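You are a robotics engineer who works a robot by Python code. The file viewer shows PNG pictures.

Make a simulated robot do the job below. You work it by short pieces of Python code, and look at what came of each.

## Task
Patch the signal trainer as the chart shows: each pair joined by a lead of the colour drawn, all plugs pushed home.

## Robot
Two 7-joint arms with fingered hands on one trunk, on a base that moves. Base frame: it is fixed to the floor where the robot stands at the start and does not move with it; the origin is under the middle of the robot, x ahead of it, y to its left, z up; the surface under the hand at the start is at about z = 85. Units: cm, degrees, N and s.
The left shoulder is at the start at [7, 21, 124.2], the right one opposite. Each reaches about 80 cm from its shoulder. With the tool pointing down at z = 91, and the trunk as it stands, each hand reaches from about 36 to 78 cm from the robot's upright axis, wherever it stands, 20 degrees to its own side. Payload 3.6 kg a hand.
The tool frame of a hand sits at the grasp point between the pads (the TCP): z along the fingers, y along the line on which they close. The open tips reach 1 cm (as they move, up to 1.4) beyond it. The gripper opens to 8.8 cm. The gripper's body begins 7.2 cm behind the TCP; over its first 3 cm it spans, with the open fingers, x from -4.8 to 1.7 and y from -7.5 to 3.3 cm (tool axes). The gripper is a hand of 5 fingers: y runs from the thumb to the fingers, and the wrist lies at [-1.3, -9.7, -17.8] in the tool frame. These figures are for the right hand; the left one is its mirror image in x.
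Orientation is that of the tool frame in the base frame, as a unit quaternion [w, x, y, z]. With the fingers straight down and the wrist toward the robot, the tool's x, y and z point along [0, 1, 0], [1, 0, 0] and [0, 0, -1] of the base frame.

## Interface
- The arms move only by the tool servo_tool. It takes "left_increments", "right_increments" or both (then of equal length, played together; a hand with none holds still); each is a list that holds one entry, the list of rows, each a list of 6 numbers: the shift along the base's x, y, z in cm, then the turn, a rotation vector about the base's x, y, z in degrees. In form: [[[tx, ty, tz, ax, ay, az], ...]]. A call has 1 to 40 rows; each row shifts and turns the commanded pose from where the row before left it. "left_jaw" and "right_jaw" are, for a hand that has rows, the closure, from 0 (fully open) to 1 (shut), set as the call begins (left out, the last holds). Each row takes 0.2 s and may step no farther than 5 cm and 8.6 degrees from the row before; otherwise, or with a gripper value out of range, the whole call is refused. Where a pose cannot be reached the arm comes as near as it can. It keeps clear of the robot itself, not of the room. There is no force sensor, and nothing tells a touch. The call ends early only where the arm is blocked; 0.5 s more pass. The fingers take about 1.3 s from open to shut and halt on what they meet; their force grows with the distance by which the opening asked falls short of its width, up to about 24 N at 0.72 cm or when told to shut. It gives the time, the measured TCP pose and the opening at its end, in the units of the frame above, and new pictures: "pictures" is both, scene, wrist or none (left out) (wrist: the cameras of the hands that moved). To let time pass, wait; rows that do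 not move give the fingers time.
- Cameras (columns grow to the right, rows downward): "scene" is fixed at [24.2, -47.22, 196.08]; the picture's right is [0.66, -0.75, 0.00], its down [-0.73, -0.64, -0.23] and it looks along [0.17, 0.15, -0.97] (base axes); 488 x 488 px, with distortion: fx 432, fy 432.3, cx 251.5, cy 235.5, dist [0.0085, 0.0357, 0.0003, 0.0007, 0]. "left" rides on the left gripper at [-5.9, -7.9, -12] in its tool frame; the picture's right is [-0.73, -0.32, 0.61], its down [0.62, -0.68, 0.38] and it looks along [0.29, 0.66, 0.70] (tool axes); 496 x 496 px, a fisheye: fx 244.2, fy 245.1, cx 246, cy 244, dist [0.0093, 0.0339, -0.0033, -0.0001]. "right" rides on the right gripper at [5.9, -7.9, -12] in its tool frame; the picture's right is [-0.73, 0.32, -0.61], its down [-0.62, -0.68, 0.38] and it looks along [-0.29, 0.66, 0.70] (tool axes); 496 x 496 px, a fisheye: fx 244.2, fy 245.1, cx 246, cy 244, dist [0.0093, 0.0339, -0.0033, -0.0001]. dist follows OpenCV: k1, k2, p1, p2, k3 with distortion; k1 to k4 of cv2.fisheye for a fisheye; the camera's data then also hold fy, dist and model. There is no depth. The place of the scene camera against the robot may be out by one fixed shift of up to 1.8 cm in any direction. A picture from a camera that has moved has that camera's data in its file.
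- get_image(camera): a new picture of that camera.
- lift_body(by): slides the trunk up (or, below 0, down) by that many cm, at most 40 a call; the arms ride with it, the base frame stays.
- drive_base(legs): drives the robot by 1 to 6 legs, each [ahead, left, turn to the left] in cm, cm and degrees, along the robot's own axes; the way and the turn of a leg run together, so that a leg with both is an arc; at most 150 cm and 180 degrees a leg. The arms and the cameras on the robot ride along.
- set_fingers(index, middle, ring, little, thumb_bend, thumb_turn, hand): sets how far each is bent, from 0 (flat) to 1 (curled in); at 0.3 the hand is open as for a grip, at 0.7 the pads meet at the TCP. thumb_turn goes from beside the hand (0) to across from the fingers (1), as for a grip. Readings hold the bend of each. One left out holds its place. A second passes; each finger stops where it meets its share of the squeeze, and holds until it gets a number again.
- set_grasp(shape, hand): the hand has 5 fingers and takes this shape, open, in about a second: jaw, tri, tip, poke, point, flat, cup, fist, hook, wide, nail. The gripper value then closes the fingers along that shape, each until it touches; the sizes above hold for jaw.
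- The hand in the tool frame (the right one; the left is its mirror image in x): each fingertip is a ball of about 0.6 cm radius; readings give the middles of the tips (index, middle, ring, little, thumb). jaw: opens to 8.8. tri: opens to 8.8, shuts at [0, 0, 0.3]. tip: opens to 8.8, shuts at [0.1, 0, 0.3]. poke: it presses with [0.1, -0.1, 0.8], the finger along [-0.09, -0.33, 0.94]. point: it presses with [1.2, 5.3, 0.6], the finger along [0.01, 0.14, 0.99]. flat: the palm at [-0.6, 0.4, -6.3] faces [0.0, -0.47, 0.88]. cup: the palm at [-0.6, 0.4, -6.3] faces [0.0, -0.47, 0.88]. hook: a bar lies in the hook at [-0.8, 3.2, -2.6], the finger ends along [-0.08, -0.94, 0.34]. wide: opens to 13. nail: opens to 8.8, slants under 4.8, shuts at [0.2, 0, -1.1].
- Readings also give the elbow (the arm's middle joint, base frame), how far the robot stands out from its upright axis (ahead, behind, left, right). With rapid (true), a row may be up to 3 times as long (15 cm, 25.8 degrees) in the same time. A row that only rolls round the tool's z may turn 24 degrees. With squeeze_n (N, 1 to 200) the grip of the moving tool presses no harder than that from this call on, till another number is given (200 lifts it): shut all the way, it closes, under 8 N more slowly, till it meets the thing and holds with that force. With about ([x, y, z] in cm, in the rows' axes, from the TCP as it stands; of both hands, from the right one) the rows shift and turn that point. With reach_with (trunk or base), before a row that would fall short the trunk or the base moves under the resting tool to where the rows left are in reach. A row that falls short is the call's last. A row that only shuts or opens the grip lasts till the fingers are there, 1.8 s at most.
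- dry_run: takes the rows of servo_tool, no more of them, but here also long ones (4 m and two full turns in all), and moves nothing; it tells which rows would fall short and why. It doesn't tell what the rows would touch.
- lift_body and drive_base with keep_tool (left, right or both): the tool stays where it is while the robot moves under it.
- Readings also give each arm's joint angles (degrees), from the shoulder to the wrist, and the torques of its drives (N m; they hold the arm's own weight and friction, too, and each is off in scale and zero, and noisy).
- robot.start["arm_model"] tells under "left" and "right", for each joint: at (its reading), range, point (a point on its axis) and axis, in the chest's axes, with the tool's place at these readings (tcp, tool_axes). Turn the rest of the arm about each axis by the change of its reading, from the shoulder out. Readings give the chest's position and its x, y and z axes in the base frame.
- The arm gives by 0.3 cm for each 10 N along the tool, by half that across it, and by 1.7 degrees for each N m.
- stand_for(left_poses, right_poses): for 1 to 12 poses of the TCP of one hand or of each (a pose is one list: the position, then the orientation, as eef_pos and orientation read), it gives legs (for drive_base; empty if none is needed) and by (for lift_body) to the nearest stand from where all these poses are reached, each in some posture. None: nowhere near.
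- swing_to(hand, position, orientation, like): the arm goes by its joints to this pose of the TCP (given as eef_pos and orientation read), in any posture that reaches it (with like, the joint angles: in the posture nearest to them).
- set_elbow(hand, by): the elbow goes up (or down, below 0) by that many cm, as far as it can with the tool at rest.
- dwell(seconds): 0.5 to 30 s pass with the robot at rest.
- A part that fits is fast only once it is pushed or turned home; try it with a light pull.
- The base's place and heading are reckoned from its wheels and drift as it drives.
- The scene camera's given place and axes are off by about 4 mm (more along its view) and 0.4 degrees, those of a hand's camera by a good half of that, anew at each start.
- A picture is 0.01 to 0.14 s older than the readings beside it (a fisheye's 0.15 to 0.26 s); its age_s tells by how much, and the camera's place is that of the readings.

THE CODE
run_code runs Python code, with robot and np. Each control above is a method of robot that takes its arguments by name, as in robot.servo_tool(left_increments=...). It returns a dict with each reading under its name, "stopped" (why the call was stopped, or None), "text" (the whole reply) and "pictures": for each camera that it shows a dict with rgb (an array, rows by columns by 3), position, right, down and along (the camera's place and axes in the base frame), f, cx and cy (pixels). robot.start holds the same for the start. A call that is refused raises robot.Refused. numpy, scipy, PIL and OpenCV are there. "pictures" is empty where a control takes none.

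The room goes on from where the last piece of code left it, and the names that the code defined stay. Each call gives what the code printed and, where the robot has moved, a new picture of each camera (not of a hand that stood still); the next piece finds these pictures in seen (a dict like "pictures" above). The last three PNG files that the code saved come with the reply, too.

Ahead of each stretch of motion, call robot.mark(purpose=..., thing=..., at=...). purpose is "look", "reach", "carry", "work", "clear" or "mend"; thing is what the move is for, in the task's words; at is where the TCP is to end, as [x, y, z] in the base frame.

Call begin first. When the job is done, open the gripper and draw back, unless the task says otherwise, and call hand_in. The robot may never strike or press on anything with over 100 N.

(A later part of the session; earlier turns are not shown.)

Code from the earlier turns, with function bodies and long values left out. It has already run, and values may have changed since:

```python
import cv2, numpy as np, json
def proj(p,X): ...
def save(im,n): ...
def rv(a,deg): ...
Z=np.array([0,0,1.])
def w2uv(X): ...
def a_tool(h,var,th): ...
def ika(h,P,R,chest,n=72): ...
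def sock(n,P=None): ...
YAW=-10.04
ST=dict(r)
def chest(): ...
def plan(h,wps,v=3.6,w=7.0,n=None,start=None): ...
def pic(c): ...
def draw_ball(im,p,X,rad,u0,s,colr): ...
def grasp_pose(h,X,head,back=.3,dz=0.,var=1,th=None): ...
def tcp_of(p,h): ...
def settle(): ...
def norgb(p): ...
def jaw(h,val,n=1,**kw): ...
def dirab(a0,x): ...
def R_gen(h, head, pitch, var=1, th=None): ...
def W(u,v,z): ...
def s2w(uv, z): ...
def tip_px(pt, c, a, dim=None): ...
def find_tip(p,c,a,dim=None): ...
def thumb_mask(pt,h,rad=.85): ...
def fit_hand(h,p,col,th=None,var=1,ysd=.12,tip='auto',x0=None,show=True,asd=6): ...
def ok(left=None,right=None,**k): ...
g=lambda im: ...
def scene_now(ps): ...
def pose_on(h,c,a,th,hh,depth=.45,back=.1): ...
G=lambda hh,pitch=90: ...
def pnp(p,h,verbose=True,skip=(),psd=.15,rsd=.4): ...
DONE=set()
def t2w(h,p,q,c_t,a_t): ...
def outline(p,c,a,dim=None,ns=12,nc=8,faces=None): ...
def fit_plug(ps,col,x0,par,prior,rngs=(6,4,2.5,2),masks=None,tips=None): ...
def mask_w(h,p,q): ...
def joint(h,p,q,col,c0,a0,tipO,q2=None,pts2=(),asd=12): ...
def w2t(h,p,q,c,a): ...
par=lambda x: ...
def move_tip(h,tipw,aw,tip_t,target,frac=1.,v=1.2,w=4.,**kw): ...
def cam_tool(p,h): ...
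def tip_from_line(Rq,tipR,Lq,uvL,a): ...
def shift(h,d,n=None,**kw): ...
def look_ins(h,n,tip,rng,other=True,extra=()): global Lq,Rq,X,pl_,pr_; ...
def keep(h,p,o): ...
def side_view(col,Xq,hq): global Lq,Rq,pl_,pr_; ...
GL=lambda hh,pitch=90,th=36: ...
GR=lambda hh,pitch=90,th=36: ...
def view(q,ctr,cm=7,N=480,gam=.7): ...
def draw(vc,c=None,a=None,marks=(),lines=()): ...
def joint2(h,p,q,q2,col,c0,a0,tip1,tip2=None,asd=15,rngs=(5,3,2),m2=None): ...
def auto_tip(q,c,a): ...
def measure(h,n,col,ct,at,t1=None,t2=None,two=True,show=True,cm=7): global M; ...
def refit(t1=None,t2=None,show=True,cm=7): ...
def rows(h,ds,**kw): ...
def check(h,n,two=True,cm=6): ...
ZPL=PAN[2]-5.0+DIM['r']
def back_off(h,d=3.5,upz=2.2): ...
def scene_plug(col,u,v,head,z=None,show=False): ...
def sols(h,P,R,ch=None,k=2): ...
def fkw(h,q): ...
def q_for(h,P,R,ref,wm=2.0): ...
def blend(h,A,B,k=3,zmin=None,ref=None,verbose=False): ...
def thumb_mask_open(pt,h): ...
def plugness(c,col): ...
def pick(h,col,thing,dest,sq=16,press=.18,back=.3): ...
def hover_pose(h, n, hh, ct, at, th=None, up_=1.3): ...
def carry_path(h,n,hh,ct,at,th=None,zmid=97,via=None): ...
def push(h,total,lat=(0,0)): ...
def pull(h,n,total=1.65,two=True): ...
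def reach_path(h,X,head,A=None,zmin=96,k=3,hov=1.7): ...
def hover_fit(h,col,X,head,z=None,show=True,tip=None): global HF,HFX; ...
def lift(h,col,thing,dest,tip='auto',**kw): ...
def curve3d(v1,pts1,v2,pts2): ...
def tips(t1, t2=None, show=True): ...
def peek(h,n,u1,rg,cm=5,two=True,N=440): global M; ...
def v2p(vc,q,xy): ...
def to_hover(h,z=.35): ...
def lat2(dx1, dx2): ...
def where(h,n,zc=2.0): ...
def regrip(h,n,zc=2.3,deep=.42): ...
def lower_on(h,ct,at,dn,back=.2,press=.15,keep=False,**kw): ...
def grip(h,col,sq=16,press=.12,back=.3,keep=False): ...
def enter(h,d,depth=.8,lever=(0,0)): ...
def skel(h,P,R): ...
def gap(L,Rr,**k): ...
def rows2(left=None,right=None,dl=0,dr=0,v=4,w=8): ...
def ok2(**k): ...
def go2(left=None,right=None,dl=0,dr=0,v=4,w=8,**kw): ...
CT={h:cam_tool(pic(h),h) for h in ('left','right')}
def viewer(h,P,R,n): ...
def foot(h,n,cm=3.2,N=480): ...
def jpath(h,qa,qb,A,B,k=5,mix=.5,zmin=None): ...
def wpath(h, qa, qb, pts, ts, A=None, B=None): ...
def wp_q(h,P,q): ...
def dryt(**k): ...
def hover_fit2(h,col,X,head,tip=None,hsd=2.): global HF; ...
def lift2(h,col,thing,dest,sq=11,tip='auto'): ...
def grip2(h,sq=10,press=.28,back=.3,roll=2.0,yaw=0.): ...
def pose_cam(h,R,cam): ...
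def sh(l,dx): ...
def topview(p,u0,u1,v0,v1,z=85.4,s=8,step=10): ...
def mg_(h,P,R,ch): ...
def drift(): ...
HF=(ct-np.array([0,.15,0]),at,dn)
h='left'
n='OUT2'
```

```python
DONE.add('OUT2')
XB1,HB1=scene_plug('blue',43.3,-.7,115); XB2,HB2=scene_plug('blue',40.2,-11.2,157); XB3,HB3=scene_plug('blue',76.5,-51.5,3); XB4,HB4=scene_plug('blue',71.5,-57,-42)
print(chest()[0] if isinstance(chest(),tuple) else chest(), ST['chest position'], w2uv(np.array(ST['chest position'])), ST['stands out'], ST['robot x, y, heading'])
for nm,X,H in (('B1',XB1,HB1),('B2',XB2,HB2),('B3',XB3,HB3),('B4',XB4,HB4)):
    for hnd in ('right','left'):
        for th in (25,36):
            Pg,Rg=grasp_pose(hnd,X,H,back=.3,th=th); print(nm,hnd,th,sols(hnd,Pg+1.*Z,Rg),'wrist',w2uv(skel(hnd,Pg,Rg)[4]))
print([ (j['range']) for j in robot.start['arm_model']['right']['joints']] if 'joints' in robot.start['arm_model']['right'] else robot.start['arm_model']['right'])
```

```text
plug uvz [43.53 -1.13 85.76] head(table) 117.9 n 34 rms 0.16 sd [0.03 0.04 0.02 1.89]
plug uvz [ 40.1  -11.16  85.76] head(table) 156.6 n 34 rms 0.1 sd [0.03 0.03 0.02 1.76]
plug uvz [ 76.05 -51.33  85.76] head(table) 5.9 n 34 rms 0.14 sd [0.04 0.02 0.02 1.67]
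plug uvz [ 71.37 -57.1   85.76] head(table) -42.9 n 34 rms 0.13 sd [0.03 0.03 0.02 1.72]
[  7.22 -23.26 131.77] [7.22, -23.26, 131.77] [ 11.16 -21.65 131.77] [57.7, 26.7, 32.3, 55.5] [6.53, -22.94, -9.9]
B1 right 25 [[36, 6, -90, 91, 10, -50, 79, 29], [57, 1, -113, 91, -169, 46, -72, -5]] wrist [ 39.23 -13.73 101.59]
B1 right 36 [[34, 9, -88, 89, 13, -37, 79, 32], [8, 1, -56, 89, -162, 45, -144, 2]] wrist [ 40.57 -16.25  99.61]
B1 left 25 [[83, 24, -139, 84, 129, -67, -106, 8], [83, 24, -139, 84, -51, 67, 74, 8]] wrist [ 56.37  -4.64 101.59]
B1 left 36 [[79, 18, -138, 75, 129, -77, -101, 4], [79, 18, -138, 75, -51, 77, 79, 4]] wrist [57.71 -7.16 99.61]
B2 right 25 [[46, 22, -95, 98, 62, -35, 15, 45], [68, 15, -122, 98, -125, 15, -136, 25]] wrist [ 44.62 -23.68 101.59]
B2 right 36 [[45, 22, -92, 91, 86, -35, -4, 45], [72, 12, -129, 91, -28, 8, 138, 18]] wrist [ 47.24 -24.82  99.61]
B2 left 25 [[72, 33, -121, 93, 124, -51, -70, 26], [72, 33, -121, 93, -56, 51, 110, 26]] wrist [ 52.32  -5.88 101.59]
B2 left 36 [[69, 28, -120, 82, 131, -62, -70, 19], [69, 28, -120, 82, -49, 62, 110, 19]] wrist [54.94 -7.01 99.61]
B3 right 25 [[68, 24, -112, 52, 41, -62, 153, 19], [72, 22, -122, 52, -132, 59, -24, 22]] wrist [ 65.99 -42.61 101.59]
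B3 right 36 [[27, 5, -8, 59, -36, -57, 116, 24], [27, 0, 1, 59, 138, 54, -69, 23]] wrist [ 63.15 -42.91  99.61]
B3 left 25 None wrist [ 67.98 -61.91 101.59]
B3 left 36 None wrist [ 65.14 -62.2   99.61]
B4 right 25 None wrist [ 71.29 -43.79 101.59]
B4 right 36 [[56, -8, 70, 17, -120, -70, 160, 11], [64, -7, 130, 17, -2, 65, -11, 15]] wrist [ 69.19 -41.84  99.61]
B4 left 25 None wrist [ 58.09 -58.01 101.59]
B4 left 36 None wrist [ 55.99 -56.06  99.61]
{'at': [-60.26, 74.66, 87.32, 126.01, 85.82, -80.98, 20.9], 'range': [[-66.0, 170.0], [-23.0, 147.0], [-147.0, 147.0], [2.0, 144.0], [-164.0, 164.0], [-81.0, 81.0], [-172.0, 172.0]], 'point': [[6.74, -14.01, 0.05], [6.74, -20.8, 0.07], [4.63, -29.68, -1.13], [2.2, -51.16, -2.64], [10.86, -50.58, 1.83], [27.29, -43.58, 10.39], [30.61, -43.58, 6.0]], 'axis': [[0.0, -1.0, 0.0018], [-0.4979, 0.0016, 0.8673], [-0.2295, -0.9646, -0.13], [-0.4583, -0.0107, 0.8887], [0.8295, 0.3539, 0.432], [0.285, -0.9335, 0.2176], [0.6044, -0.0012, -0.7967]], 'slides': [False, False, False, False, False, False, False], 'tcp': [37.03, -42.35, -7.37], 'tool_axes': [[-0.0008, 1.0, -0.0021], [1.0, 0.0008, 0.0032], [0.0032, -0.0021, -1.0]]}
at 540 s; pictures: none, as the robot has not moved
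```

```python
ch=chest(); print(ch, ST['trunk travel left (down, up)'])
def allsol(h,P,R,ch_):
    o=ika(h,P,R,ch_,72)
    if o is None: return None
    o=o[(o[:,1]<70)&(o[:,11]>98)&(o[:,0]<140)&(o[:,2]<-40)]; out=[]
    for s in (o[o[:,5]<0],o[o[:,5]>0]):
        if len(s): out.append(np.round(s[np.argmax(s[:,7])][:8]).astype(int).tolist())
    return out
for dz in (0,-6):
    c_=(ch[0]+dz*Z,ch[1])
    for th in (25,30,36):
        for hd_ in (-35,-25,-15,-5):
            Pg,Rg=grasp_pose('right',W(71.7,-56.5,ZPL),hd_+YAW,back=.3,th=th); print(dz,th,hd_,allsol('right',Pg,Rg,c_))
        Pg,Rg=grasp_pose('right',XB3,HB3,back=.3,th=th); print(dz,th,'B3',allsol('right',Pg,Rg,c_))
pR=pic('right'); qR,_=pnp(pR,'right',psd=.4,verbose=False); pL=pic('left'); qL,_=pnp(pL,'left',psd=.4,verbose=False); Sc=scene_now(pic('scene'))
V1=view(qR,W(68,-47,91),34,680); V2=view(qL,W(66,-45,93),30,680); save(V1['rgb'],'a.png'); save(V2['rgb'],'b.png')
```

```text
(array([  7.22, -23.26, 131.77]), array([[ 0.98,  0.17,  0.  ],
       [-0.17,  0.98, -0.  ],
       [-0.  ,  0.  ,  1.  ]])) [-85.2, 8.8]
0 25 -35 [[65, 7, -135, 16, 86, -72, 161, 9], [65, 7, -135, 16, -94, 72, -19, 9]]
0 25 -25 [[66, 20, -110, 41, 54, -75, 165, 6], [72, 17, -131, 41, -109, 69, -11, 12]]
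0 25 -15 [[66, 26, -111, 52, 47, -72, 164, 8], [74, 22, -132, 52, -117, 65, -10, 15]]
0 25 -5 [[64, 32, -105, 60, 37, -70, 159, 11], [74, 28, -127, 60, -129, 63, -13, 18]]
0 25 B3 [[67, 23, -112, 49, 41, -61, 152, 20], [71, 21, -122, 49, -132, 58, -24, 23]]
0 30 -35 [[62, 13, -105, 27, 51, -78, 170, 2], [68, 10, -136, 27, -100, 71, -7, 10]]
0 30 -25 [[61, 23, -100, 45, 40, -78, 170, 2], [72, 18, -132, 45, -114, 69, -3, 12]]
0 30 -15 [[61, 29, -100, 55, 34, -75, 167, 5], [74, 23, -133, 55, -123, 65, -2, 14]]
0 30 -5 [[57, 34, -93, 63, 24, -72, 161, 9], [73, 29, -128, 63, -136, 63, -5, 18]]
0 30 B3 [[59, 26, -95, 53, 24, -63, 153, 18], [70, 23, -122, 53, -139, 57, -16, 24]]
0 36 -35 [[56, 15, -85, 32, 27, -82, 174, -2], [69, 11, -136, 32, -106, 72, 3, 9]]
0 36 -25 [[74, 15, -142, 48, 68, -66, -172, 0], [71, 18, -132, 48, -121, 70, 6, 11]]
0 36 -15 [[51, 30, -83, 58, 16, -78, 168, 3], [73, 23, -133, 58, -130, 66, 7, 14]]
0 36 -5 [[30, 26, -41, 65, -13, -73, 143, 8], [72, 30, -128, 65, -143, 64, 4, 17]]
0 36 B3 [[34, 19, -41, 56, -15, -63, 135, 18], [71, 23, -128, 56, -144, 56, -4, 19]]
-6 25 -35 [[79, 20, -127, 46, 74, -80, 172, 0], [83, 16, -142, 46, -92, 75, -7, 5]]
-6 25 -25 [[79, 26, -123, 58, 64, -79, 171, 1], [85, 21, -138, 58, -104, 72, -6, 9]]
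-6 25 -15 [[78, 32, -118, 66, 53, -77, 167, 4], [85, 27, -134, 66, -116, 70, -8, 11]]
-6 25 -5 [[78, 36, -119, 72, 47, -73, 163, 8], [84, 33, -130, 72, -127, 68, -13, 13]]
-6 25 B3 [[80, 27, -124, 64, 50, -64, 157, 15], [83, 25, -129, 64, -127, 62, -21, 18]]
-6 30 -35 [[73, 23, -112, 50, 57, -86, 176, -5], [82, 17, -138, 50, -101, 76, 1, 5]]
-6 30 -25 [[74, 29, -112, 61, 51, -83, 175, -3], [85, 22, -139, 61, -109, 72, 1, 8]]
-6 30 -15 [[74, 34, -113, 69, 44, -79, 172, 0], [85, 28, -135, 69, -121, 70, -1, 11]]
-6 30 -5 [[71, 40, -107, 75, 34, -76, 165, 5], [84, 34, -131, 75, -133, 68, -5, 13]]
-6 30 B3 [[71, 32, -107, 67, 34, -69, 157, 12], [80, 29, -124, 67, -137, 63, -15, 18]]
-6 36 -35 [[83, 16, -143, 53, 77, -75, -171, 1], [82, 18, -138, 53, -107, 77, 9, 4]]
-6 36 -25 [[86, 20, -144, 64, 68, -70, -169, 3], [84, 22, -139, 64, -116, 73, 10, 8]]
-6 36 -15 [[88, 24, -145, 72, 59, -66, -169, 2], [84, 28, -135, 72, -128, 71, 8, 10]]
-6 36 -5 [[65, 41, -100, 78, 25, -78, 169, 3], [82, 35, -131, 78, -140, 69, 3, 12]]
-6 36 B3 [[63, 35, -96, 70, 21, -70, 159, 11], [79, 30, -125, 70, -144, 63, -7, 18]]
at 540 s; pictures: a.png, b.png
```

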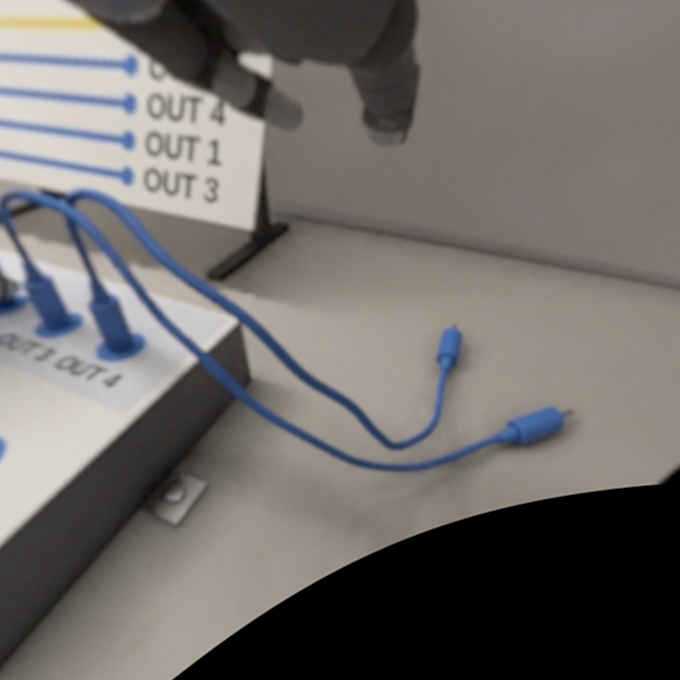

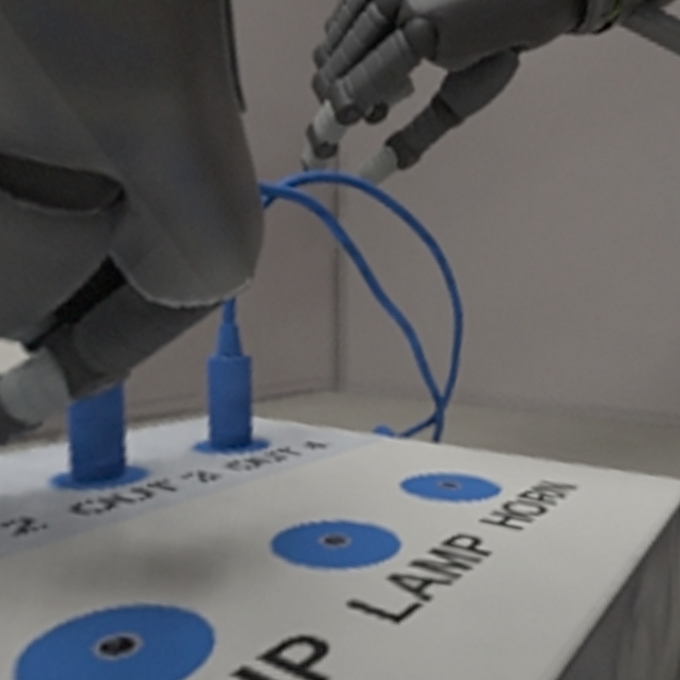

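```python
Pg,Rg=grasp_pose('right',XB4,-36+YAW,back=.3,th=32)
qa=np.array(ST['right_joint angles']); qb=q_for('right',Pg+2*Z,Rg,np.array([68,10,-136,27,-100,71,-7.]),wm=.5); print(qa,qb)
pts=[W(69,-51,103),W(71,-56,101),W(72,-58,96),W(71.5,-57.3,91.5)]; ts=[.25,.6,.88,.98]
RR=[wp_q('right',p_,qa+(qb-qa)*t) for p_,t in zip(pts,ts)]+[(Pg+2*Z,Rg)]
for p_,R_ in RR: s=skel('right',p_,R_); print(w2uv(p_),'z',w2uv(R_[:,2]),'y',w2uv(R_[:,1]),'wrist',w2uv(s[4]),'cam',w2uv(s[5]))
VL=pose_cam('left',GL(22,90,30),W(34,-13,104)); print('tcp',w2uv(VL[0]))
for s_ in ('HORN','LAMP','GRIP','BELT'): viewer('left',*VL,s_)
A=back_off('left',4,2.2); LL=[A,(W(53,-24,99),GL(17,90,34)),VL]
ok2(left=LL,right=RR,v=4,w=8)
for hh in (-10,0,10,20):
    B=hover_pose('right','HORN',hh,np.array([.25,0,.4]),a_tool('right',1,34),34,1.1); print(hh,sols('right',*B),w2uv(skel('right',*B)[4]))
```

```text
[  77.6   67.6 -109.3  104.1    9.8   -2.6    3. ] [  73.88   14.21 -136.51   39.69 -103.11   73.65    0.57]
[ 69. -51. 103.] z [ 0.91  0.08 -0.41] y [-0.24  0.9  -0.35] wrist [ 55.64 -60.71 114.82] cam [ 57.99 -61.61 105.74]
[ 71. -56. 101.] z [ 0.78  0.26 -0.57] y [-0.62  0.19 -0.76] wrist [ 63.   -61.32 118.9 ] cam [ 67.08 -66.26 111.99]
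[ 72. -58.  96.] z [ 0.51 -0.01 -0.86] y [-0.67 -0.64 -0.39] wrist [ 68.6  -50.68 114.64] cam [ 74.28 -57.44 111.35]
[ 71.5 -57.3  91.5] z [ 0.44 -0.22 -0.87] y [-0.58 -0.81 -0.09] wrist [ 68.49 -44.9  107.3 ] cam [ 74.92 -51.54 105.51]
[ 71.01 -56.84  87.99] z [ 0.43 -0.31 -0.85] y [-0.59 -0.81  0.  ] wrist [ 68.19 -42.8  102.39] cam [ 74.56 -49.65 101.29]
tcp [ 49.49 -15.19 103.11]
left px [277. 113.] dist 35 az -47 el 23 cam [ 34. -13. 104.] [[-31, -10, -24, 140, -8, -46, -86, 4], [-18, 14, -36, 140, 158, 54, 131, 4]]
left px [293. 135.] dist 32 az -40 el 26 cam [ 34. -13. 104.] [[-31, -10, -24, 140, -8, -46, -86, 4], [-18, 14, -36, 140, 158, 54, 131, 4]]
left px [311. 162.] dist 30 az -33 el 28 cam [ 34. -13. 104.] [[-31, -10, -24, 140, -8, -46, -86, 4], [-18, 14, -36, 140, 158, 54, 131, 4]]
left px [331. 194.] dist 28 az -23 el 30 cam [ 34. -13. 104.] [[-31, -10, -24, 140, -8, -46, -86, 4], [-18, 14, -36, 140, 158, 54, 131, 4]]
rows 23 gap [18, 18, 18, 21, 24, 28, 32, 36, 38, 39, 40, 41, 42, 42, 43, 43, 43, 42, 41, 39, 37, 35, 33, 33]
every row is in reach
-10 [[68, 56, -123, 121, -38, -44, 43, 23], [-18, 8, -3, 121, -141, 46, 76, 23]] [ 40.42 -43.46 105.45]
0 [[66, 60, -118, 118, -46, -28, 45, 26], [66, 60, -118, 118, 134, 28, -135, 26]] [ 41.89 -46.07 105.45]
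10 [[64, 63, -114, 114, -67, -14, 60, 30], [64, 63, -114, 114, 113, 14, -120, 30]] [ 43.79 -48.39 105.45]
20 [[14, 59, -48, 109, 104, -22, -130, 35], [64, 63, -111, 109, 39, 9, -50, 35]] [ 46.07 -50.35 105.45]
at 540 s; pictures: scene
```

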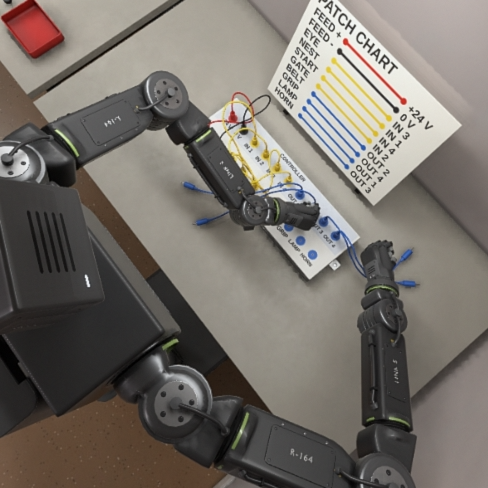

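```python
pt=CT['left']
occ=np.zeros((496,496),np.uint8); cv2.fillPoly(occ,[np.array([[0,225],[50,235],[150,185],[195,190],[265,255],[295,310],[275,345],[220,358],[160,335],[120,380],[110,470],[0,496]])],1)
def vis(uv): return np.hypot(uv[0]-246,uv[1]-244)<215 and not occ[int(uv[1]),int(uv[0])]
RS=np.vstack([skel('right',*hover_pose('right',s_,hh,np.array([.25,0,.4]),a_tool('right',1,34),34,1.1)) for s_,hh in (('HORN',10),('GRIP',15))])
q0=np.array(ST['left_joint angles']); res=[]
rng=np.random.default_rng(1)
for i in range(6000):
    cam=W(rng.uniform(30,48),rng.uniform(-22,2),rng.uniform(98,110)); hh,pi_,th=rng.uniform(-40,70),rng.uniform(20,110),rng.uniform(15,50)
    P,R=pose_cam('left',GL(hh,pi_,th),cam); s=skel('left',P,R); su=np.array([w2uv(x) for x in s])
    if np.any((su[:,0]>46)&(su[:,2]<101)) or su[:,2].min()<92 or su[:,0].max()>52: continue
    gp=np.linalg.norm(s[:,None]-RS[None],axis=-1).min()
    if gp<12: continue
    okv=True; ds=[]
    for s_ in ('HORN','LAMP','GRIP'):
        for dz in (0,3):
            x=R.T@(sock(s_)+dz*Z-P)
            if (x-pt['position'])@pt['along']<=0 or not vis(np.clip(proj(pt,x[None])[0],0,495)): okv=False
        ds.append(w2uv(sock(s_)-cam))
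    if not okv: continue
    D=np.linalg.norm(ds[0]); az=np.degrees(np.arctan2(ds[2][1],ds[2][0])); el=np.degrees(np.arcsin(-ds[2][2]/np.linalg.norm(ds[2])))
    if D>36 or az>-18 or el>36: continue
    res.append((D,az,el,gp,cam,hh,pi_,th))
print(len(res)); out=[]
for D,az,el,gp,cam,hh,pi_,th in res[:160]:
    P,R=pose_cam('left',GL(hh,pi_,th),cam); q=q_for('left',P,R,q0)
    if q is None: continue
    mgn=min(144-q[3],81-abs(q[5]),q[1]+23,147-abs(q[2]))
    out.append((np.linalg.norm(q-q0)/10+D-min(mgn,20)*.5,D,az,el,gp,w2uv(cam),hh,pi_,th,np.round(q),mgn))
out.sort(key=lambda x:x[0])
for o in out[:8]: print(np.round(o[:5],1),o[5],np.round(o[6:9]),o[9],round(o[10]))
```

```text
43
[ 31.   34.6 -24.9  24.1  13.1] [ 31.24 -15.61 102.35] [-23.  52.  32.] [  77.   21. -126.  126.   18.  -34.   21.] 18
[ 32.4  34.1 -31.4  26.9  12.5] [ 34.18 -13.78 103.12] [-38.  74.  42.] [  82.   24. -128.  128.   13.  -25.    9.] 16
[ 33.   35.6 -34.9  15.8  14.8] [ 32.69 -10.82  98.16] [-34.  68.  26.] [  71.   33. -129.  128.  -16.  -28.   16.] 16
[ 33.2  35.9 -31.4  21.1  13.4] [ 31.79 -12.3  101.1 ] [-22.  46.  21.] [  78.   27. -131.  128.    5.  -32.   26.] 16
[ 36.9  32.1 -28.2  19.9  12.2] [ 33.83 -15.2   99.27] [ 27. 108.  18.] [  3.  29. -72. 128. -74. -66. -12.] 15
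[ 37.9  34.9 -41.5  27.3  13.5] [ 36.99 -10.27 103.24] [-36.  37.  27.] [  71.   34. -114.  119.   77.  -34.  -47.] 25
[ 38.4  35.7 -50.7  20.1  12. ] [39.16 -6.45 99.87] [-17. 108.  16.] [  72.   48. -134.  132.  -78.  -56.   36.] 12
[ 39.   33.4 -35.5  30.2  13.3] [ 36.52 -13.19 104.12] [  2. 109.  18.] [  54.   38. -112.  139.  -54.  -74.    4.] 5
at 540 s; pictures: none, as the robot has not moved
```

```python
VL=pose_cam('left',GL(-24,54,30),W(32.5,-14,102)); print('tcp',w2uv(VL[0]),[w2uv(x) for x in skel('left',*VL)])
for s_ in ('HORN','LAMP','GRIP','BELT'): viewer('left',*VL,s_)
A=back_off('left',4,2.2); ql=np.array(ST['left_joint angles']); qv=q_for('left',*VL,ql)
LL=[A,wp_q('left',W(50,-27,96.5),ql+(qv-ql)*.45),VL]
pts=[W(70,-47.8,103.5),W(72.5,-51.5,101.5),W(72.3,-56,96.5),W(71.4,-57,91.5)]; ts=[.25,.6,.88,.98]
RR=[wp_q('right',p_,qa+(qb-qa)*t) for p_,t in zip(pts,ts)]+[(Pg+2.2*Z,Rg)]
for p_,R_ in RR: s=skel('right',p_,R_); print(w2uv(p_),'wrist',w2uv(s[4]),'cam',w2uv(s[5]))
for p_,R_ in LL: s=skel('left',p_,R_); print(w2uv(p_),'wrist',w2uv(s[4]),'cam',w2uv(s[5]))
ok2(left=LL,right=RR,v=4,w=8)
```

```text
tcp [ 38.85 -25.4   93.32] [array([ 38.85, -25.4 ,  93.32]), array([ 37.84, -27.15,  98.7 ]), array([ 37.2 , -22.48, 103.06]), array([ 37.17, -18.09, 106.64]), array([ 37.26, -14.08, 110.11]), array([ 32.68, -14.01, 101.88])]
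left px [193. 362.] dist 35 az -43 el 20 cam [ 32.5 -14.  102. ] [[17, 31, -64, 127, 39, -62, -51, 17], [17, 31, -64, 127, -141, 62, 129, 17]]
left px [205. 388.] dist 32 az -37 el 22 cam [ 32.5 -14.  102. ] [[17, 31, -64, 127, 39, -62, -51, 17], [17, 31, -64, 127, -141, 62, 129, 17]]
left px [220. 418.] dist 30 az -29 el 24 cam [ 32.5 -14.  102. ] [[17, 31, -64, 127, 39, -62, -51, 17], [17, 31, -64, 127, -141, 62, 129, 17]]
left px [240. 454.] dist 28 az -20 el 25 cam [ 32.5 -14.  102. ] [[17, 31, -64, 127, 39, -62, -51, 17], [17, 31, -64, 127, -141, 62, 129, 17]]
[ 70.  -47.8 103.5] wrist [ 57.09 -58.29 115.15] cam [ 59.6  -59.04 106.1 ]
[ 72.5 -51.5 101.5] wrist [ 64.83 -57.25 119.41] cam [ 69.39 -61.9  112.61]
[ 72.3 -56.   96.5] wrist [ 68.59 -49.02 115.21] cam [ 74.56 -55.49 111.86]
[ 71.4 -57.   91.5] wrist [ 68.37 -44.69 107.37] cam [ 74.84 -51.28 105.52]
[ 71.01 -56.84  88.19] wrist [ 68.19 -42.8  102.59] cam [ 74.56 -49.65 101.49]
[ 59.65 -28.39  94.07] wrist [ 44.59 -21.67 105.94] cam [ 45.19 -23.37  96.69]
[ 50.  -27.   96.5] wrist [ 41.3  -15.68 110.95] cam [ 39.2  -17.23 101.9 ]
[ 38.85 -25.4   93.32] wrist [ 37.26 -14.08 110.11] cam [ 32.68 -14.01 101.88]
rows 24 gap [18, 18, 18, 19, 21, 23, 26, 29, 32, 35, 36, 37, 38, 38, 39, 39, 40, 40, 41, 41, 40, 39, 37, 35, 34]
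every row is in reach
at 540 s; pictures: scene
```

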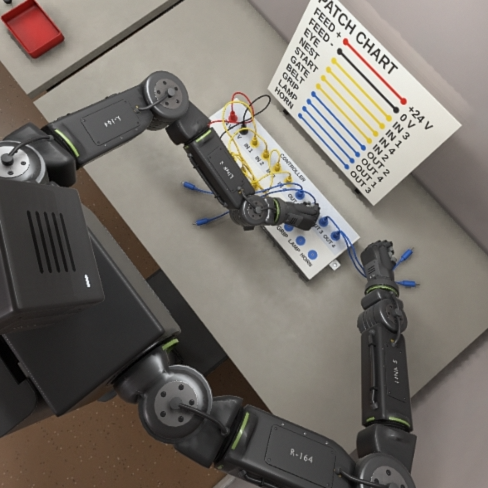

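```python
VL=pose_cam('left',GL(-27,54,30),W(32.5,-14,102)); LL[-1]=VL
r=dryt(left=LL,right=RR,v=4,w=8); print(r); assert r.startswith('OK')
robot.mark(purpose='clear',thing='blue plug in OUT 2',at=[float(x) for x in A[0]])
jaw('left',.71)
robot.mark(purpose='reach',thing='blue lead plug for HORN',at=[float(x) for x in Pg])
go2(left=LL,right=RR,v=4,w=8,right_jaw=.68); print(ST['stands out'])
hover_fit('right','blue',XB4,HB4)
save(topview(scene_now(pic('scene')),45,85,-68,-20,s=15,step=10),'b.png')
```

```text
OK 24
left open 2.35 tips [-0.02, 1.98, 0.41] [0.01, -2.02, 0.29] bend [0.57, 0.93, 0.95, 0.98, 0.6, 1.0] None
left rows 24 err [0.03 0.09 0.17] 0.47 open 2.35 q [82.2, 21.4, -131.8, 127.4, 9.1, -29.9, 26.3]
right rows 24 err [ 0.05 -0.17  0.08] 0.39 open 2.47 q [74.8, 14.5, -136.8, 41.5, -102.9, 74.5, 1.4]
[66.2, 26.7, 37.2, 38.4]
plug [ 71.43 -57.39  85.73] head -40.7 tool [-0.94  0.18  2.31] n 22 rms 0.32 tip [194.82 282.04]
at 548 s; pictures: scene, right, left, a.png, b.png
```

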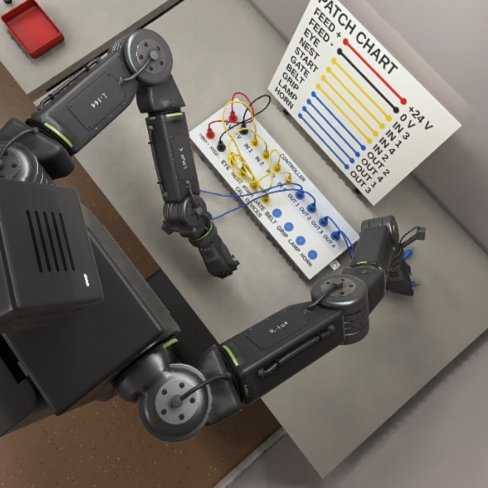

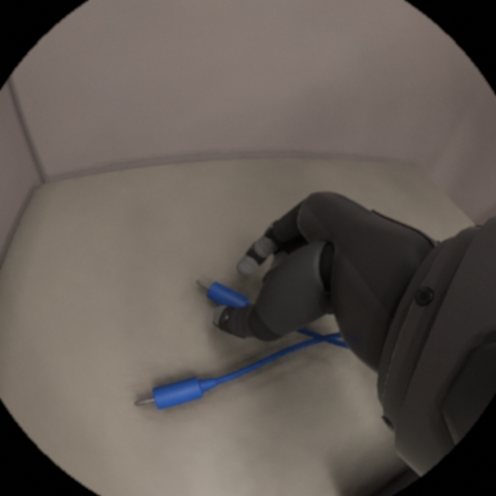

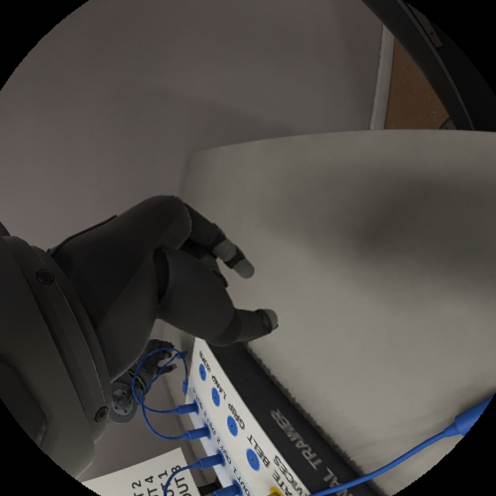

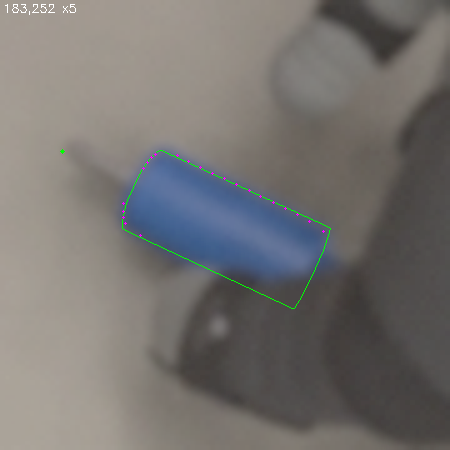

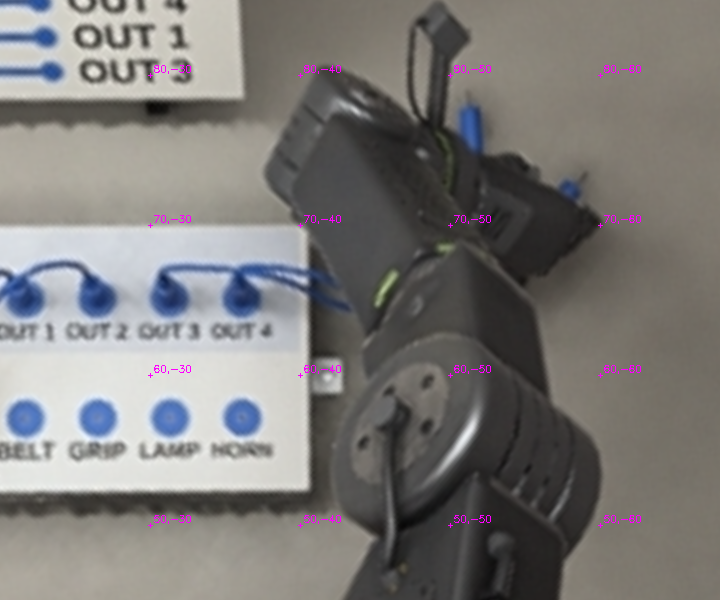

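```python
hover_fit('right','blue',XB4,HB4,tip=(196.6,280.8))
ct,at,dn=HF; HF=(ct-np.array([0,.1,0]),at,dn)
im=grip2('right',press=.24,back=.3,roll=1,yaw=-2); save(im,'b.png')
```

```text
plug [ 71.4  -57.42  85.65] head -43.6 tool [-0.98  0.22  2.37] n 22 rms 0.26 tip [196.6 280.8]
right rows 5 err [0.2  0.23 0.24] 0.7 open 2.65 q [65.2, 6.9, -134.7, 19.5, -100.3, 73.3, -7.6]
dtq [-5.02 -0.86 -0.54  0.98  0.64 -1.   -0.17] z 85.97 y dip 0.024169779826620746
right open 1.26 tips [0.04, 0.92, 0.38] [0.16, -1.37, 0.21] bend [0.68, 0.94, 0.96, 0.97, 0.63, 1.0] None
open 1.26 dtq [-6.01  0.26 -0.93  0.39  0.6  -0.4  -0.12]
at 551 s; pictures: scene, right, a.png, b.png
```

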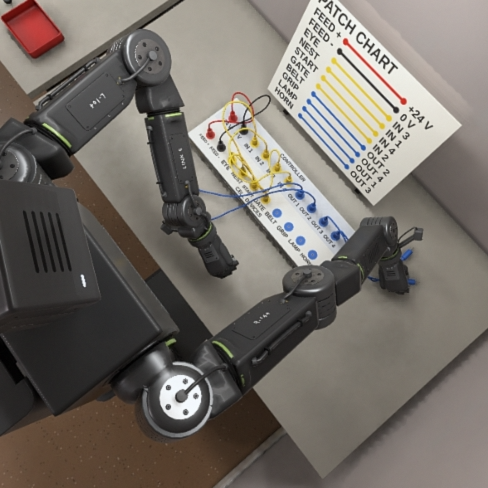

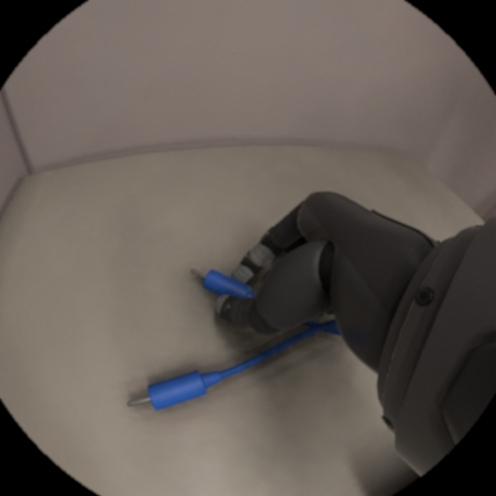

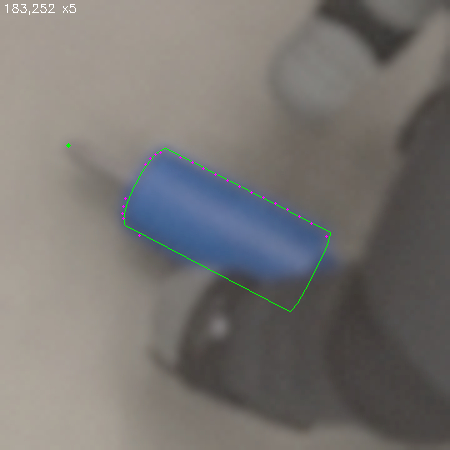

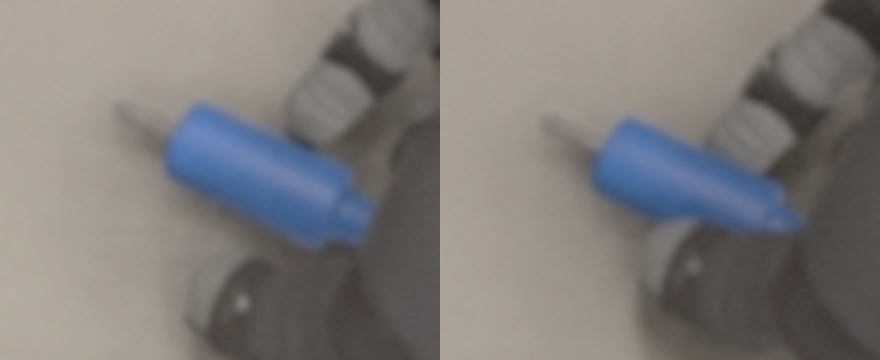

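```python
h='right'; n='HORN'
TH=32; ct,at=lift2(h,'blue','blue lead plug for HORN',n,sq=12); TH=38
hh=3; B=hover_pose(h,n,hh,ct,at,34,1.3); qa=np.array(ST['right_joint angles']); qb=q_for(h,*B,np.array([66,60,-118,118,-50,-25,48.])); print(qa,qb)
pts=[W(70.5,-57,92.5),W(66,-54.5,98),W(59,-48.5,100),W(54.5,-41.5,98.8),W(54.8,-37.3,96.5)]; ts=[.08,.33,.62,.88,.99]
RR=[wp_q(h,p_,qa+(qb-qa)*t) for p_,t in zip(pts,ts)]+[B]
for p_,R_ in RR:
    a=w2uv(R_@at); s=skel(h,p_,R_); print(w2uv(p_),'pin head %.0f dip %.0f'%(np.degrees(np.arctan2(a[1],a[0])),np.degrees(np.arcsin(-a[2]))),'y',w2uv(R_[:,1]),'wrist',w2uv(s[4]),'cam',w2uv(s[5]))
ok2(right=RR,v=3.6,w=7.5)
```

```text
open 0.99 [0.04, 0.92, 0.38] [0.15, -1.16, 0.14]
in hand c [ 0.14 -0.28  0.67] a [ 0.83 -0.04  0.56] dang [ 1.86 -2.24] n 24 rms 0.27 | ahead 0.35, outward 0.25, y -0.27 sd [0.03 0.06 0.09 0.98 0.68] tip [188.02 275.92]
[  71.4   11.6 -135.5   33.1 -101.3   75.7   -2. ] [  66.01   61.1  -117.44  118.21  -48.65  -24.67   45.63]
[ 70.5 -57.   92.5] pin head -34 dip 9 y [-0.61 -0.75 -0.24] wrist [ 67.5  -47.4  110.15] cam [ 73.7  -53.92 107.38]
[ 66.  -54.5  98. ] pin head -44 dip 23 y [-0.63 -0.11 -0.77] wrist [ 58.75 -57.02 116.81] cam [ 63.87 -62.52 111.13]
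[ 59.  -48.5 100. ] pin head -51 dip 51 y [-0.43  0.68 -0.6 ] wrist [ 47.42 -57.96 113.75] cam [ 50.79 -60.55 105.34]
[ 54.5 -41.5  98.8] pin head -57 dip 79 y [-0.17  0.98 -0.14] wrist [ 41.19 -52.06 109.92] cam [ 42.62 -51.34 100.64]
[ 54.8 -37.3  96.5] pin head -75 dip 88 y [-0.05  1.    0.01] wrist [ 41.15 -47.73 107.34] cam [ 41.93 -45.84  98.15]
[ 55.63 -36.01  94.67] pin head -91 dip 88 y [-0.05  1.    0.  ] wrist [ 42.12 -46.43 105.71] cam [ 42.81 -44.59  96.49]
rows 25 gap [35, 36, 37, 38, 39, 39, 39, 39, 38, 37, 36, 34, 33, 32, 30, 29, 27, 26, 24, 23, 21, 20, 18, 17, 16, 16]
every row is in reach
at 552 s; pictures: scene, right, a.png
```

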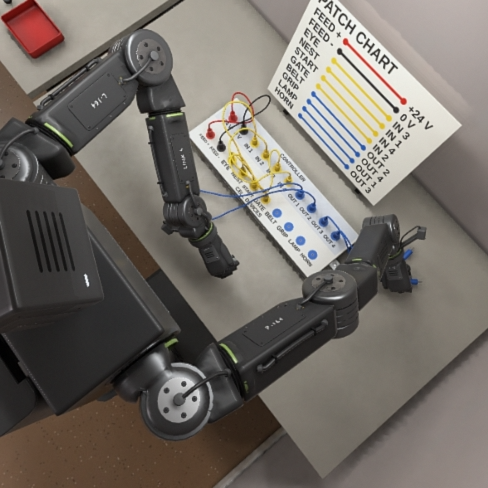

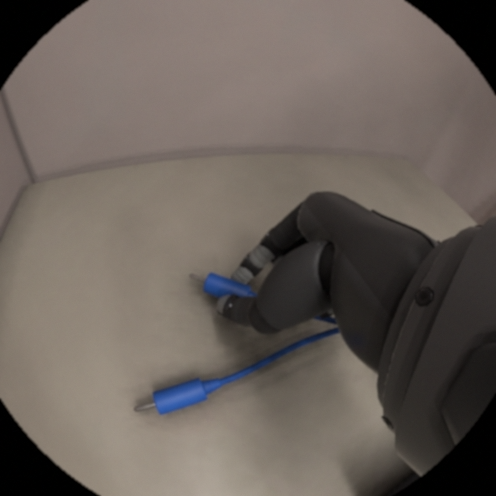

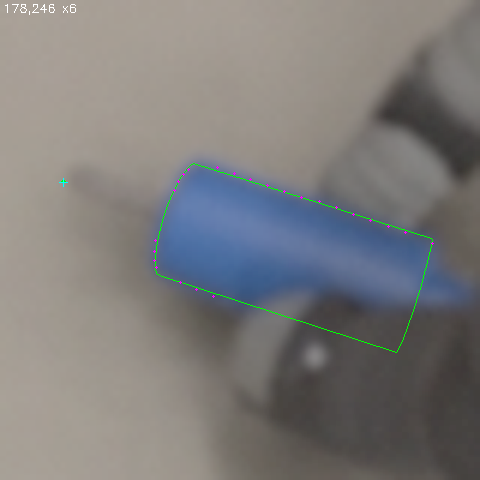

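```python
def elbow_max(P,R):
    o=ika('right',P,R,chest(),36)
    if o is None: return None
    o=o[o[:,7]>-5]
    return np.round(min(w2uv(e)[1] for e in o[:,9:12]),1) if len(o) else None
print('ref',elbow_max(W(67.3,-47.3,101.3),GR(-5)), w2uv(np.array(ST['right_elbow'])), ST['stands out'])
pts=[W(70.5,-56.5,92.5),W(66,-51.5,98.5),W(59.5,-44.5,100.5),W(55,-39.3,98.8),W(55,-36.8,96.5)]
RR=[wp_q(h,p_,qa+(qb-qa)*t) for p_,t in zip(pts,ts)]+[B]
print([elbow_max(*x) for x in RR]); print(dryt(right=RR,v=3.6,w=7.5))
```

```text
ref -69.8 [ 45.88 -46.71 119.93] [66.7, 26.7, 37.2, 37.7]
[np.float64(-57.6), np.float64(-67.8), np.float64(-71.1), np.float64(-70.9), np.float64(-69.4), np.float64(-68.5)]
OK 25
at 552 s; pictures: scene
```

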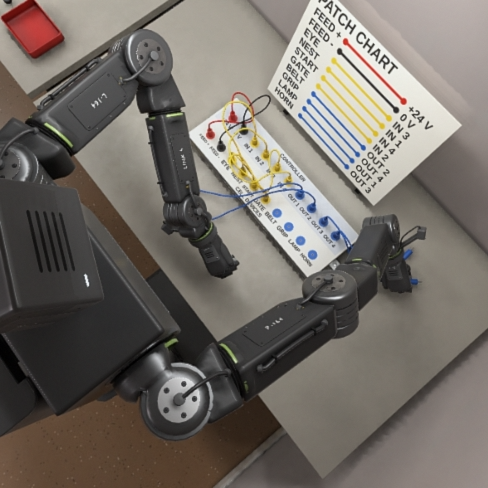

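```python
B=hover_pose(h,n,0,ct,at,34,1.3)
RR=[(p_,rv(Z,y_)@R_) for (p_,R_),y_ in zip(RR[:-1],(-.01,-10,-19,-13,-5))]+[B]
print([elbow_max(*x) for x in RR]); r=dryt(right=RR,v=3.6,w=7.5); print(r); assert r.startswith('OK')
assert min(elbow_max(*x) for x in RR)>-69.9
robot.mark(purpose='carry',thing='blue lead plug for HORN',at=[float(x) for x in B[0]])
go2(right=RR,v=3.6,w=7.5); print(ST['stands out'])
ct,at=measure(h,n,'blue',ct,at)
save(topview(scene_now(pic('scene')),45,85,-68,-20,s=15,step=10),'b.png')
```

```text
[np.float64(-57.6), np.float64(-67.6), np.float64(-70.9), np.float64(-70.3), np.float64(-69.1), np.float64(-68.2)]
OK 25
Traceback (most recent call last):
  File "code318", line 4, in <module>
    assert min(elbow_max(*x) for x in RR)>-69.9
           ^^^^^^^^^^^^^^^^^^^^^^^^^^^^^^^^^^^^
AssertionError
at 552 s; pictures: scene
```

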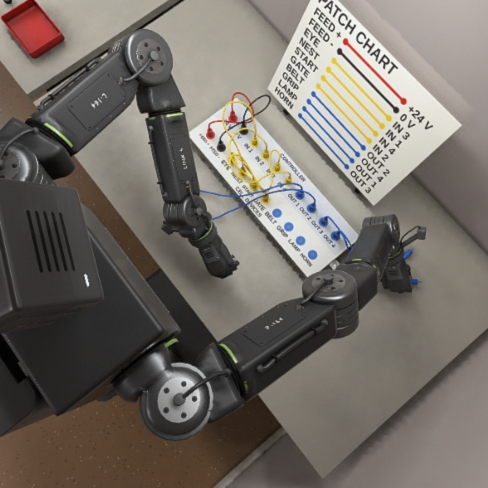

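```python
pts=[W(70.5,-56.5,92.5),W(67,-51.5,97.5),W(61.5,-44.8,99),W(57.3,-39.6,97.8),W(55.8,-36.9,96.2)]
RR=[wp_q(h,p_,qa+(qb-qa)*t) for p_,t in zip(pts,ts)]
RR=[(p_,rv(Z,y_)@R_) for (p_,R_),y_ in zip(RR,(-.01,-14,-28,-18,-6))]+[B]
_,Pp,Rs=plan(h,RR,v=3.6,w=7.5); em=[float(elbow_max(p_,R_) or 0) for p_,R_ in zip(Pp,Rs)]; print(em)
for p_,R_ in RR:
    a=w2uv(R_@at); s=skel(h,p_,R_); print(w2uv(p_),'pin head %.0f dip %.0f'%(np.degrees(np.arctan2(a[1],a[0])),np.degrees(np.arcsin(-a[2]))),'wrist',w2uv(s[4]),'cam',w2uv(s[5]))
print(dryt(right=RR,v=3.6,w=7.5))
```

```text
[-47.3, -50.4, -54.0, -57.2, -59.5, -61.1, -62.4, -63.5, -64.4, -65.3, -66.1, -66.9, -67.5, -68.2, -68.7, -69.1, -69.4, -69.6, -69.6, -69.5, -69.4, -69.3, -69.3, -69.2, -69.1, -68.7, -68.2]
[ 70.5 -56.5  92.5] pin head -34 dip 9 wrist [ 67.44 -46.98 110.18] cam [ 73.71 -53.44 107.38]
[ 67.  -51.5  97.5] pin head -54 dip 23 wrist [ 59.63 -52.34 116.41] cam [ 63.65 -58.76 110.82]
[ 61.5 -44.8  99. ] pin head -75 dip 49 wrist [ 47.35 -48.59 113.08] cam [ 49.39 -52.6  104.8 ]
[ 57.3 -39.6  97.8] pin head -70 dip 76 wrist [ 41.47 -45.87 108.88] cam [ 43.23 -45.92  99.62]
[ 55.8 -36.9  96.2] pin head -69 dip 87 wrist [ 41.08 -45.83 106.98] cam [ 42.15 -44.15  97.77]
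[ 55.65 -35.98  94.67] pin head -94 dip 88 wrist [ 41.62 -45.68 105.71] cam [ 42.4  -43.88  96.49]
OK 26
at 552 s; pictures: scene
```

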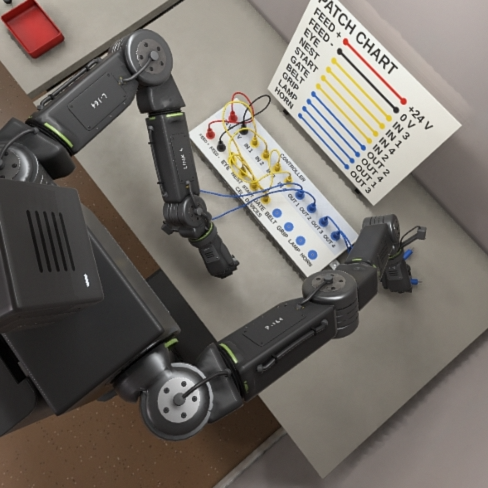

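```python
pts=[W(70.5,-57,92.5),W(66.5,-54.3,97.8),W(61.3,-47.3,99.5),W(57.3,-40.2,97.8),W(55.8,-36.9,96.2)]
RR=[wp_q(h,p_,qa+(qb-qa)*t) for p_,t in zip(pts,ts)]
RR=[(p_,rv(Z,y_)@R_) for (p_,R_),y_ in zip(RR,(-.01,-18,-34,-21,-7))]+[B]
_,Pp,Rs=plan(h,RR,v=3.6,w=7.5); em=[float(elbow_max(p_,R_) or 0) for p_,R_ in zip(Pp,Rs)]; print(min(em))
r=dryt(right=RR,v=3.6,w=7.5); print(r); assert r.startswith('OK') and min(em)>-70.1
robot.mark(purpose='carry',thing='blue lead plug for HORN',at=[float(x) for x in B[0]])
go2(right=RR,v=3.6,w=7.5); print(ST['stands out'])
ct,at=measure(h,n,'blue',ct,at)
save(topview(scene_now(pic('scene')),45,85,-68,-20,s=15,step=10),'b.png')
```

```text
-70.1
OK 26
Traceback (most recent call last):
  File "code320", line 5, in <module>
    r=dryt(right=RR,v=3.6,w=7.5); print(r); assert r.startswith('OK') and min(em)>-70.1
                                                   ^^^^^^^^^^^^^^^^^^^^^^^^^^^^^^^^^^^^
AssertionError
at 552 s; pictures: scene
```

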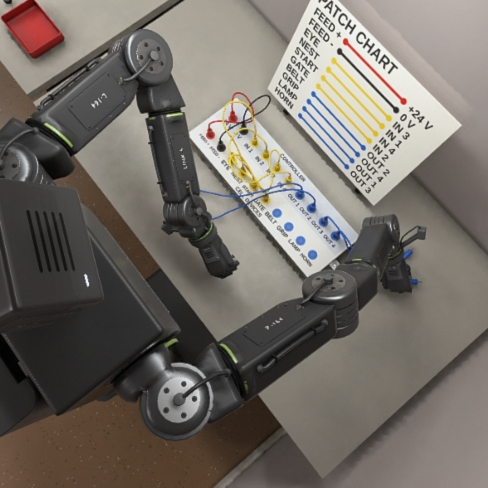

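```python
robot.mark(purpose='carry',thing='blue lead plug for HORN',at=[float(x) for x in B[0]])
go2(right=RR,v=3.6,w=7.5); print(ST['stands out'])
ct,at=measure(h,n,'blue',ct,at)
save(topview(scene_now(pic('scene')),45,85,-68,-20,s=15,step=10),'b.png')
```

```text
right rows 26 err [ 0.04 -0.08  0.06] 0.37 open 1.02 q [-6.4, 43.7, -27.1, 119.9, -139.8, 26.9, 105.4]
[46.1, 26.7, 37.2, 49.1]
HORN tip-socket [0.05 0.83 1.18] axis [ 0.16  0.12 -0.98] tilt 12 | tool [ 0.46 -0.44  0.45] [0.72 0.12 0.69] n 38 rms 0.49 socks 4 4 open 1.02 tq [5.09, 5.11, 3.2, 4.35, 0.15, -0.66, 0.01] t 558.1
at 558 s; pictures: scene, right, a.png, b.png
```

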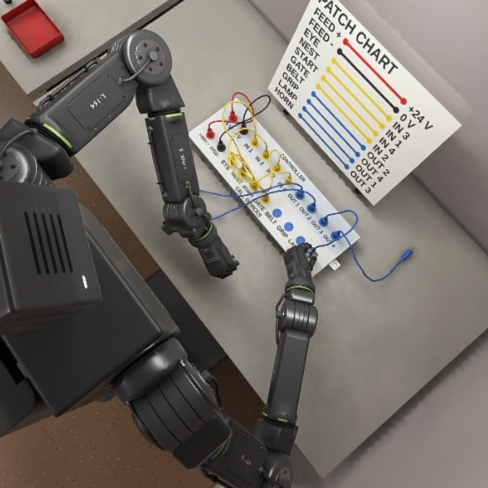

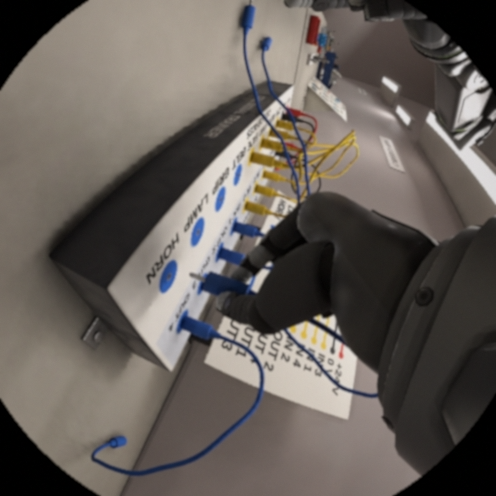

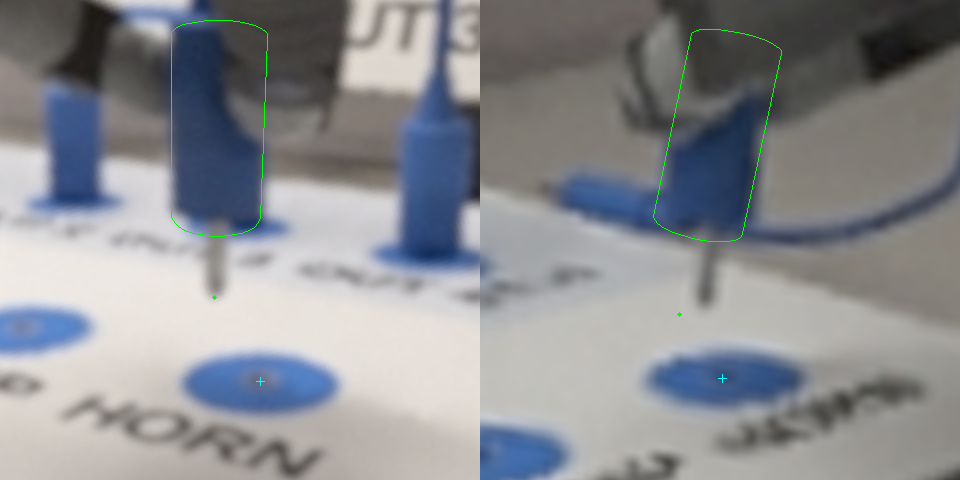

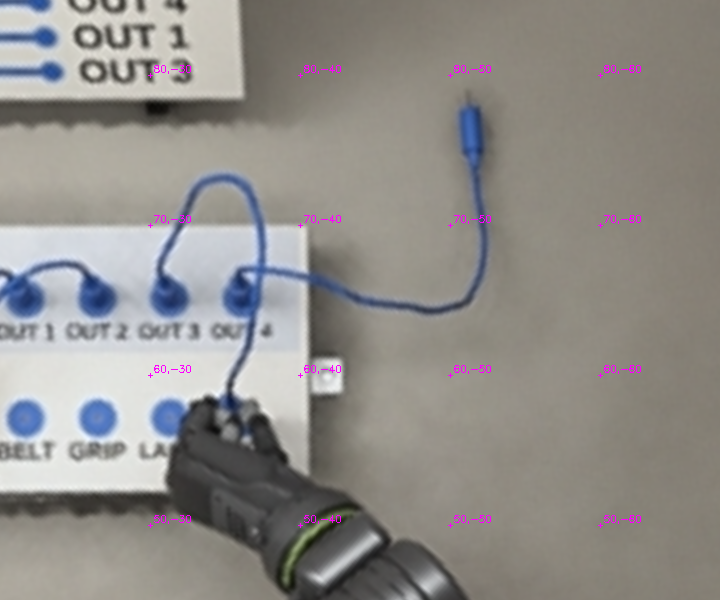

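```python
X=tips((216,297),(705,306))
aw=W(.11,.05,-1); aw/=np.linalg.norm(aw)
tip_t=w2t(h,M['p'],M['q'],X,aw)[0]
move_tip(h,X,aw,tip_t,M['S']+.4*Z,frac=1.,v=.6,w=3)
peek(h,n,M['t1'],M['rg'])
```

```text
tip-socket [-0.27  0.61  1.32] range 16.59 [188.93 273.69]
right rows 4 err [-0.13 -0.07  0.13] 0.22 open 1.01 q [-1.3, 44.5, -29.2, 118.6, -138.0, 34.6, 108.6]
HORN tip-socket [-0.22 -0.03  0.52] socks 4 4 open 1.01 tq [5.7, 5.16, 3.48, 3.9, 0.08, -0.59, -0.04] t 559.6
at 560 s; pictures: scene, right, a.png
```

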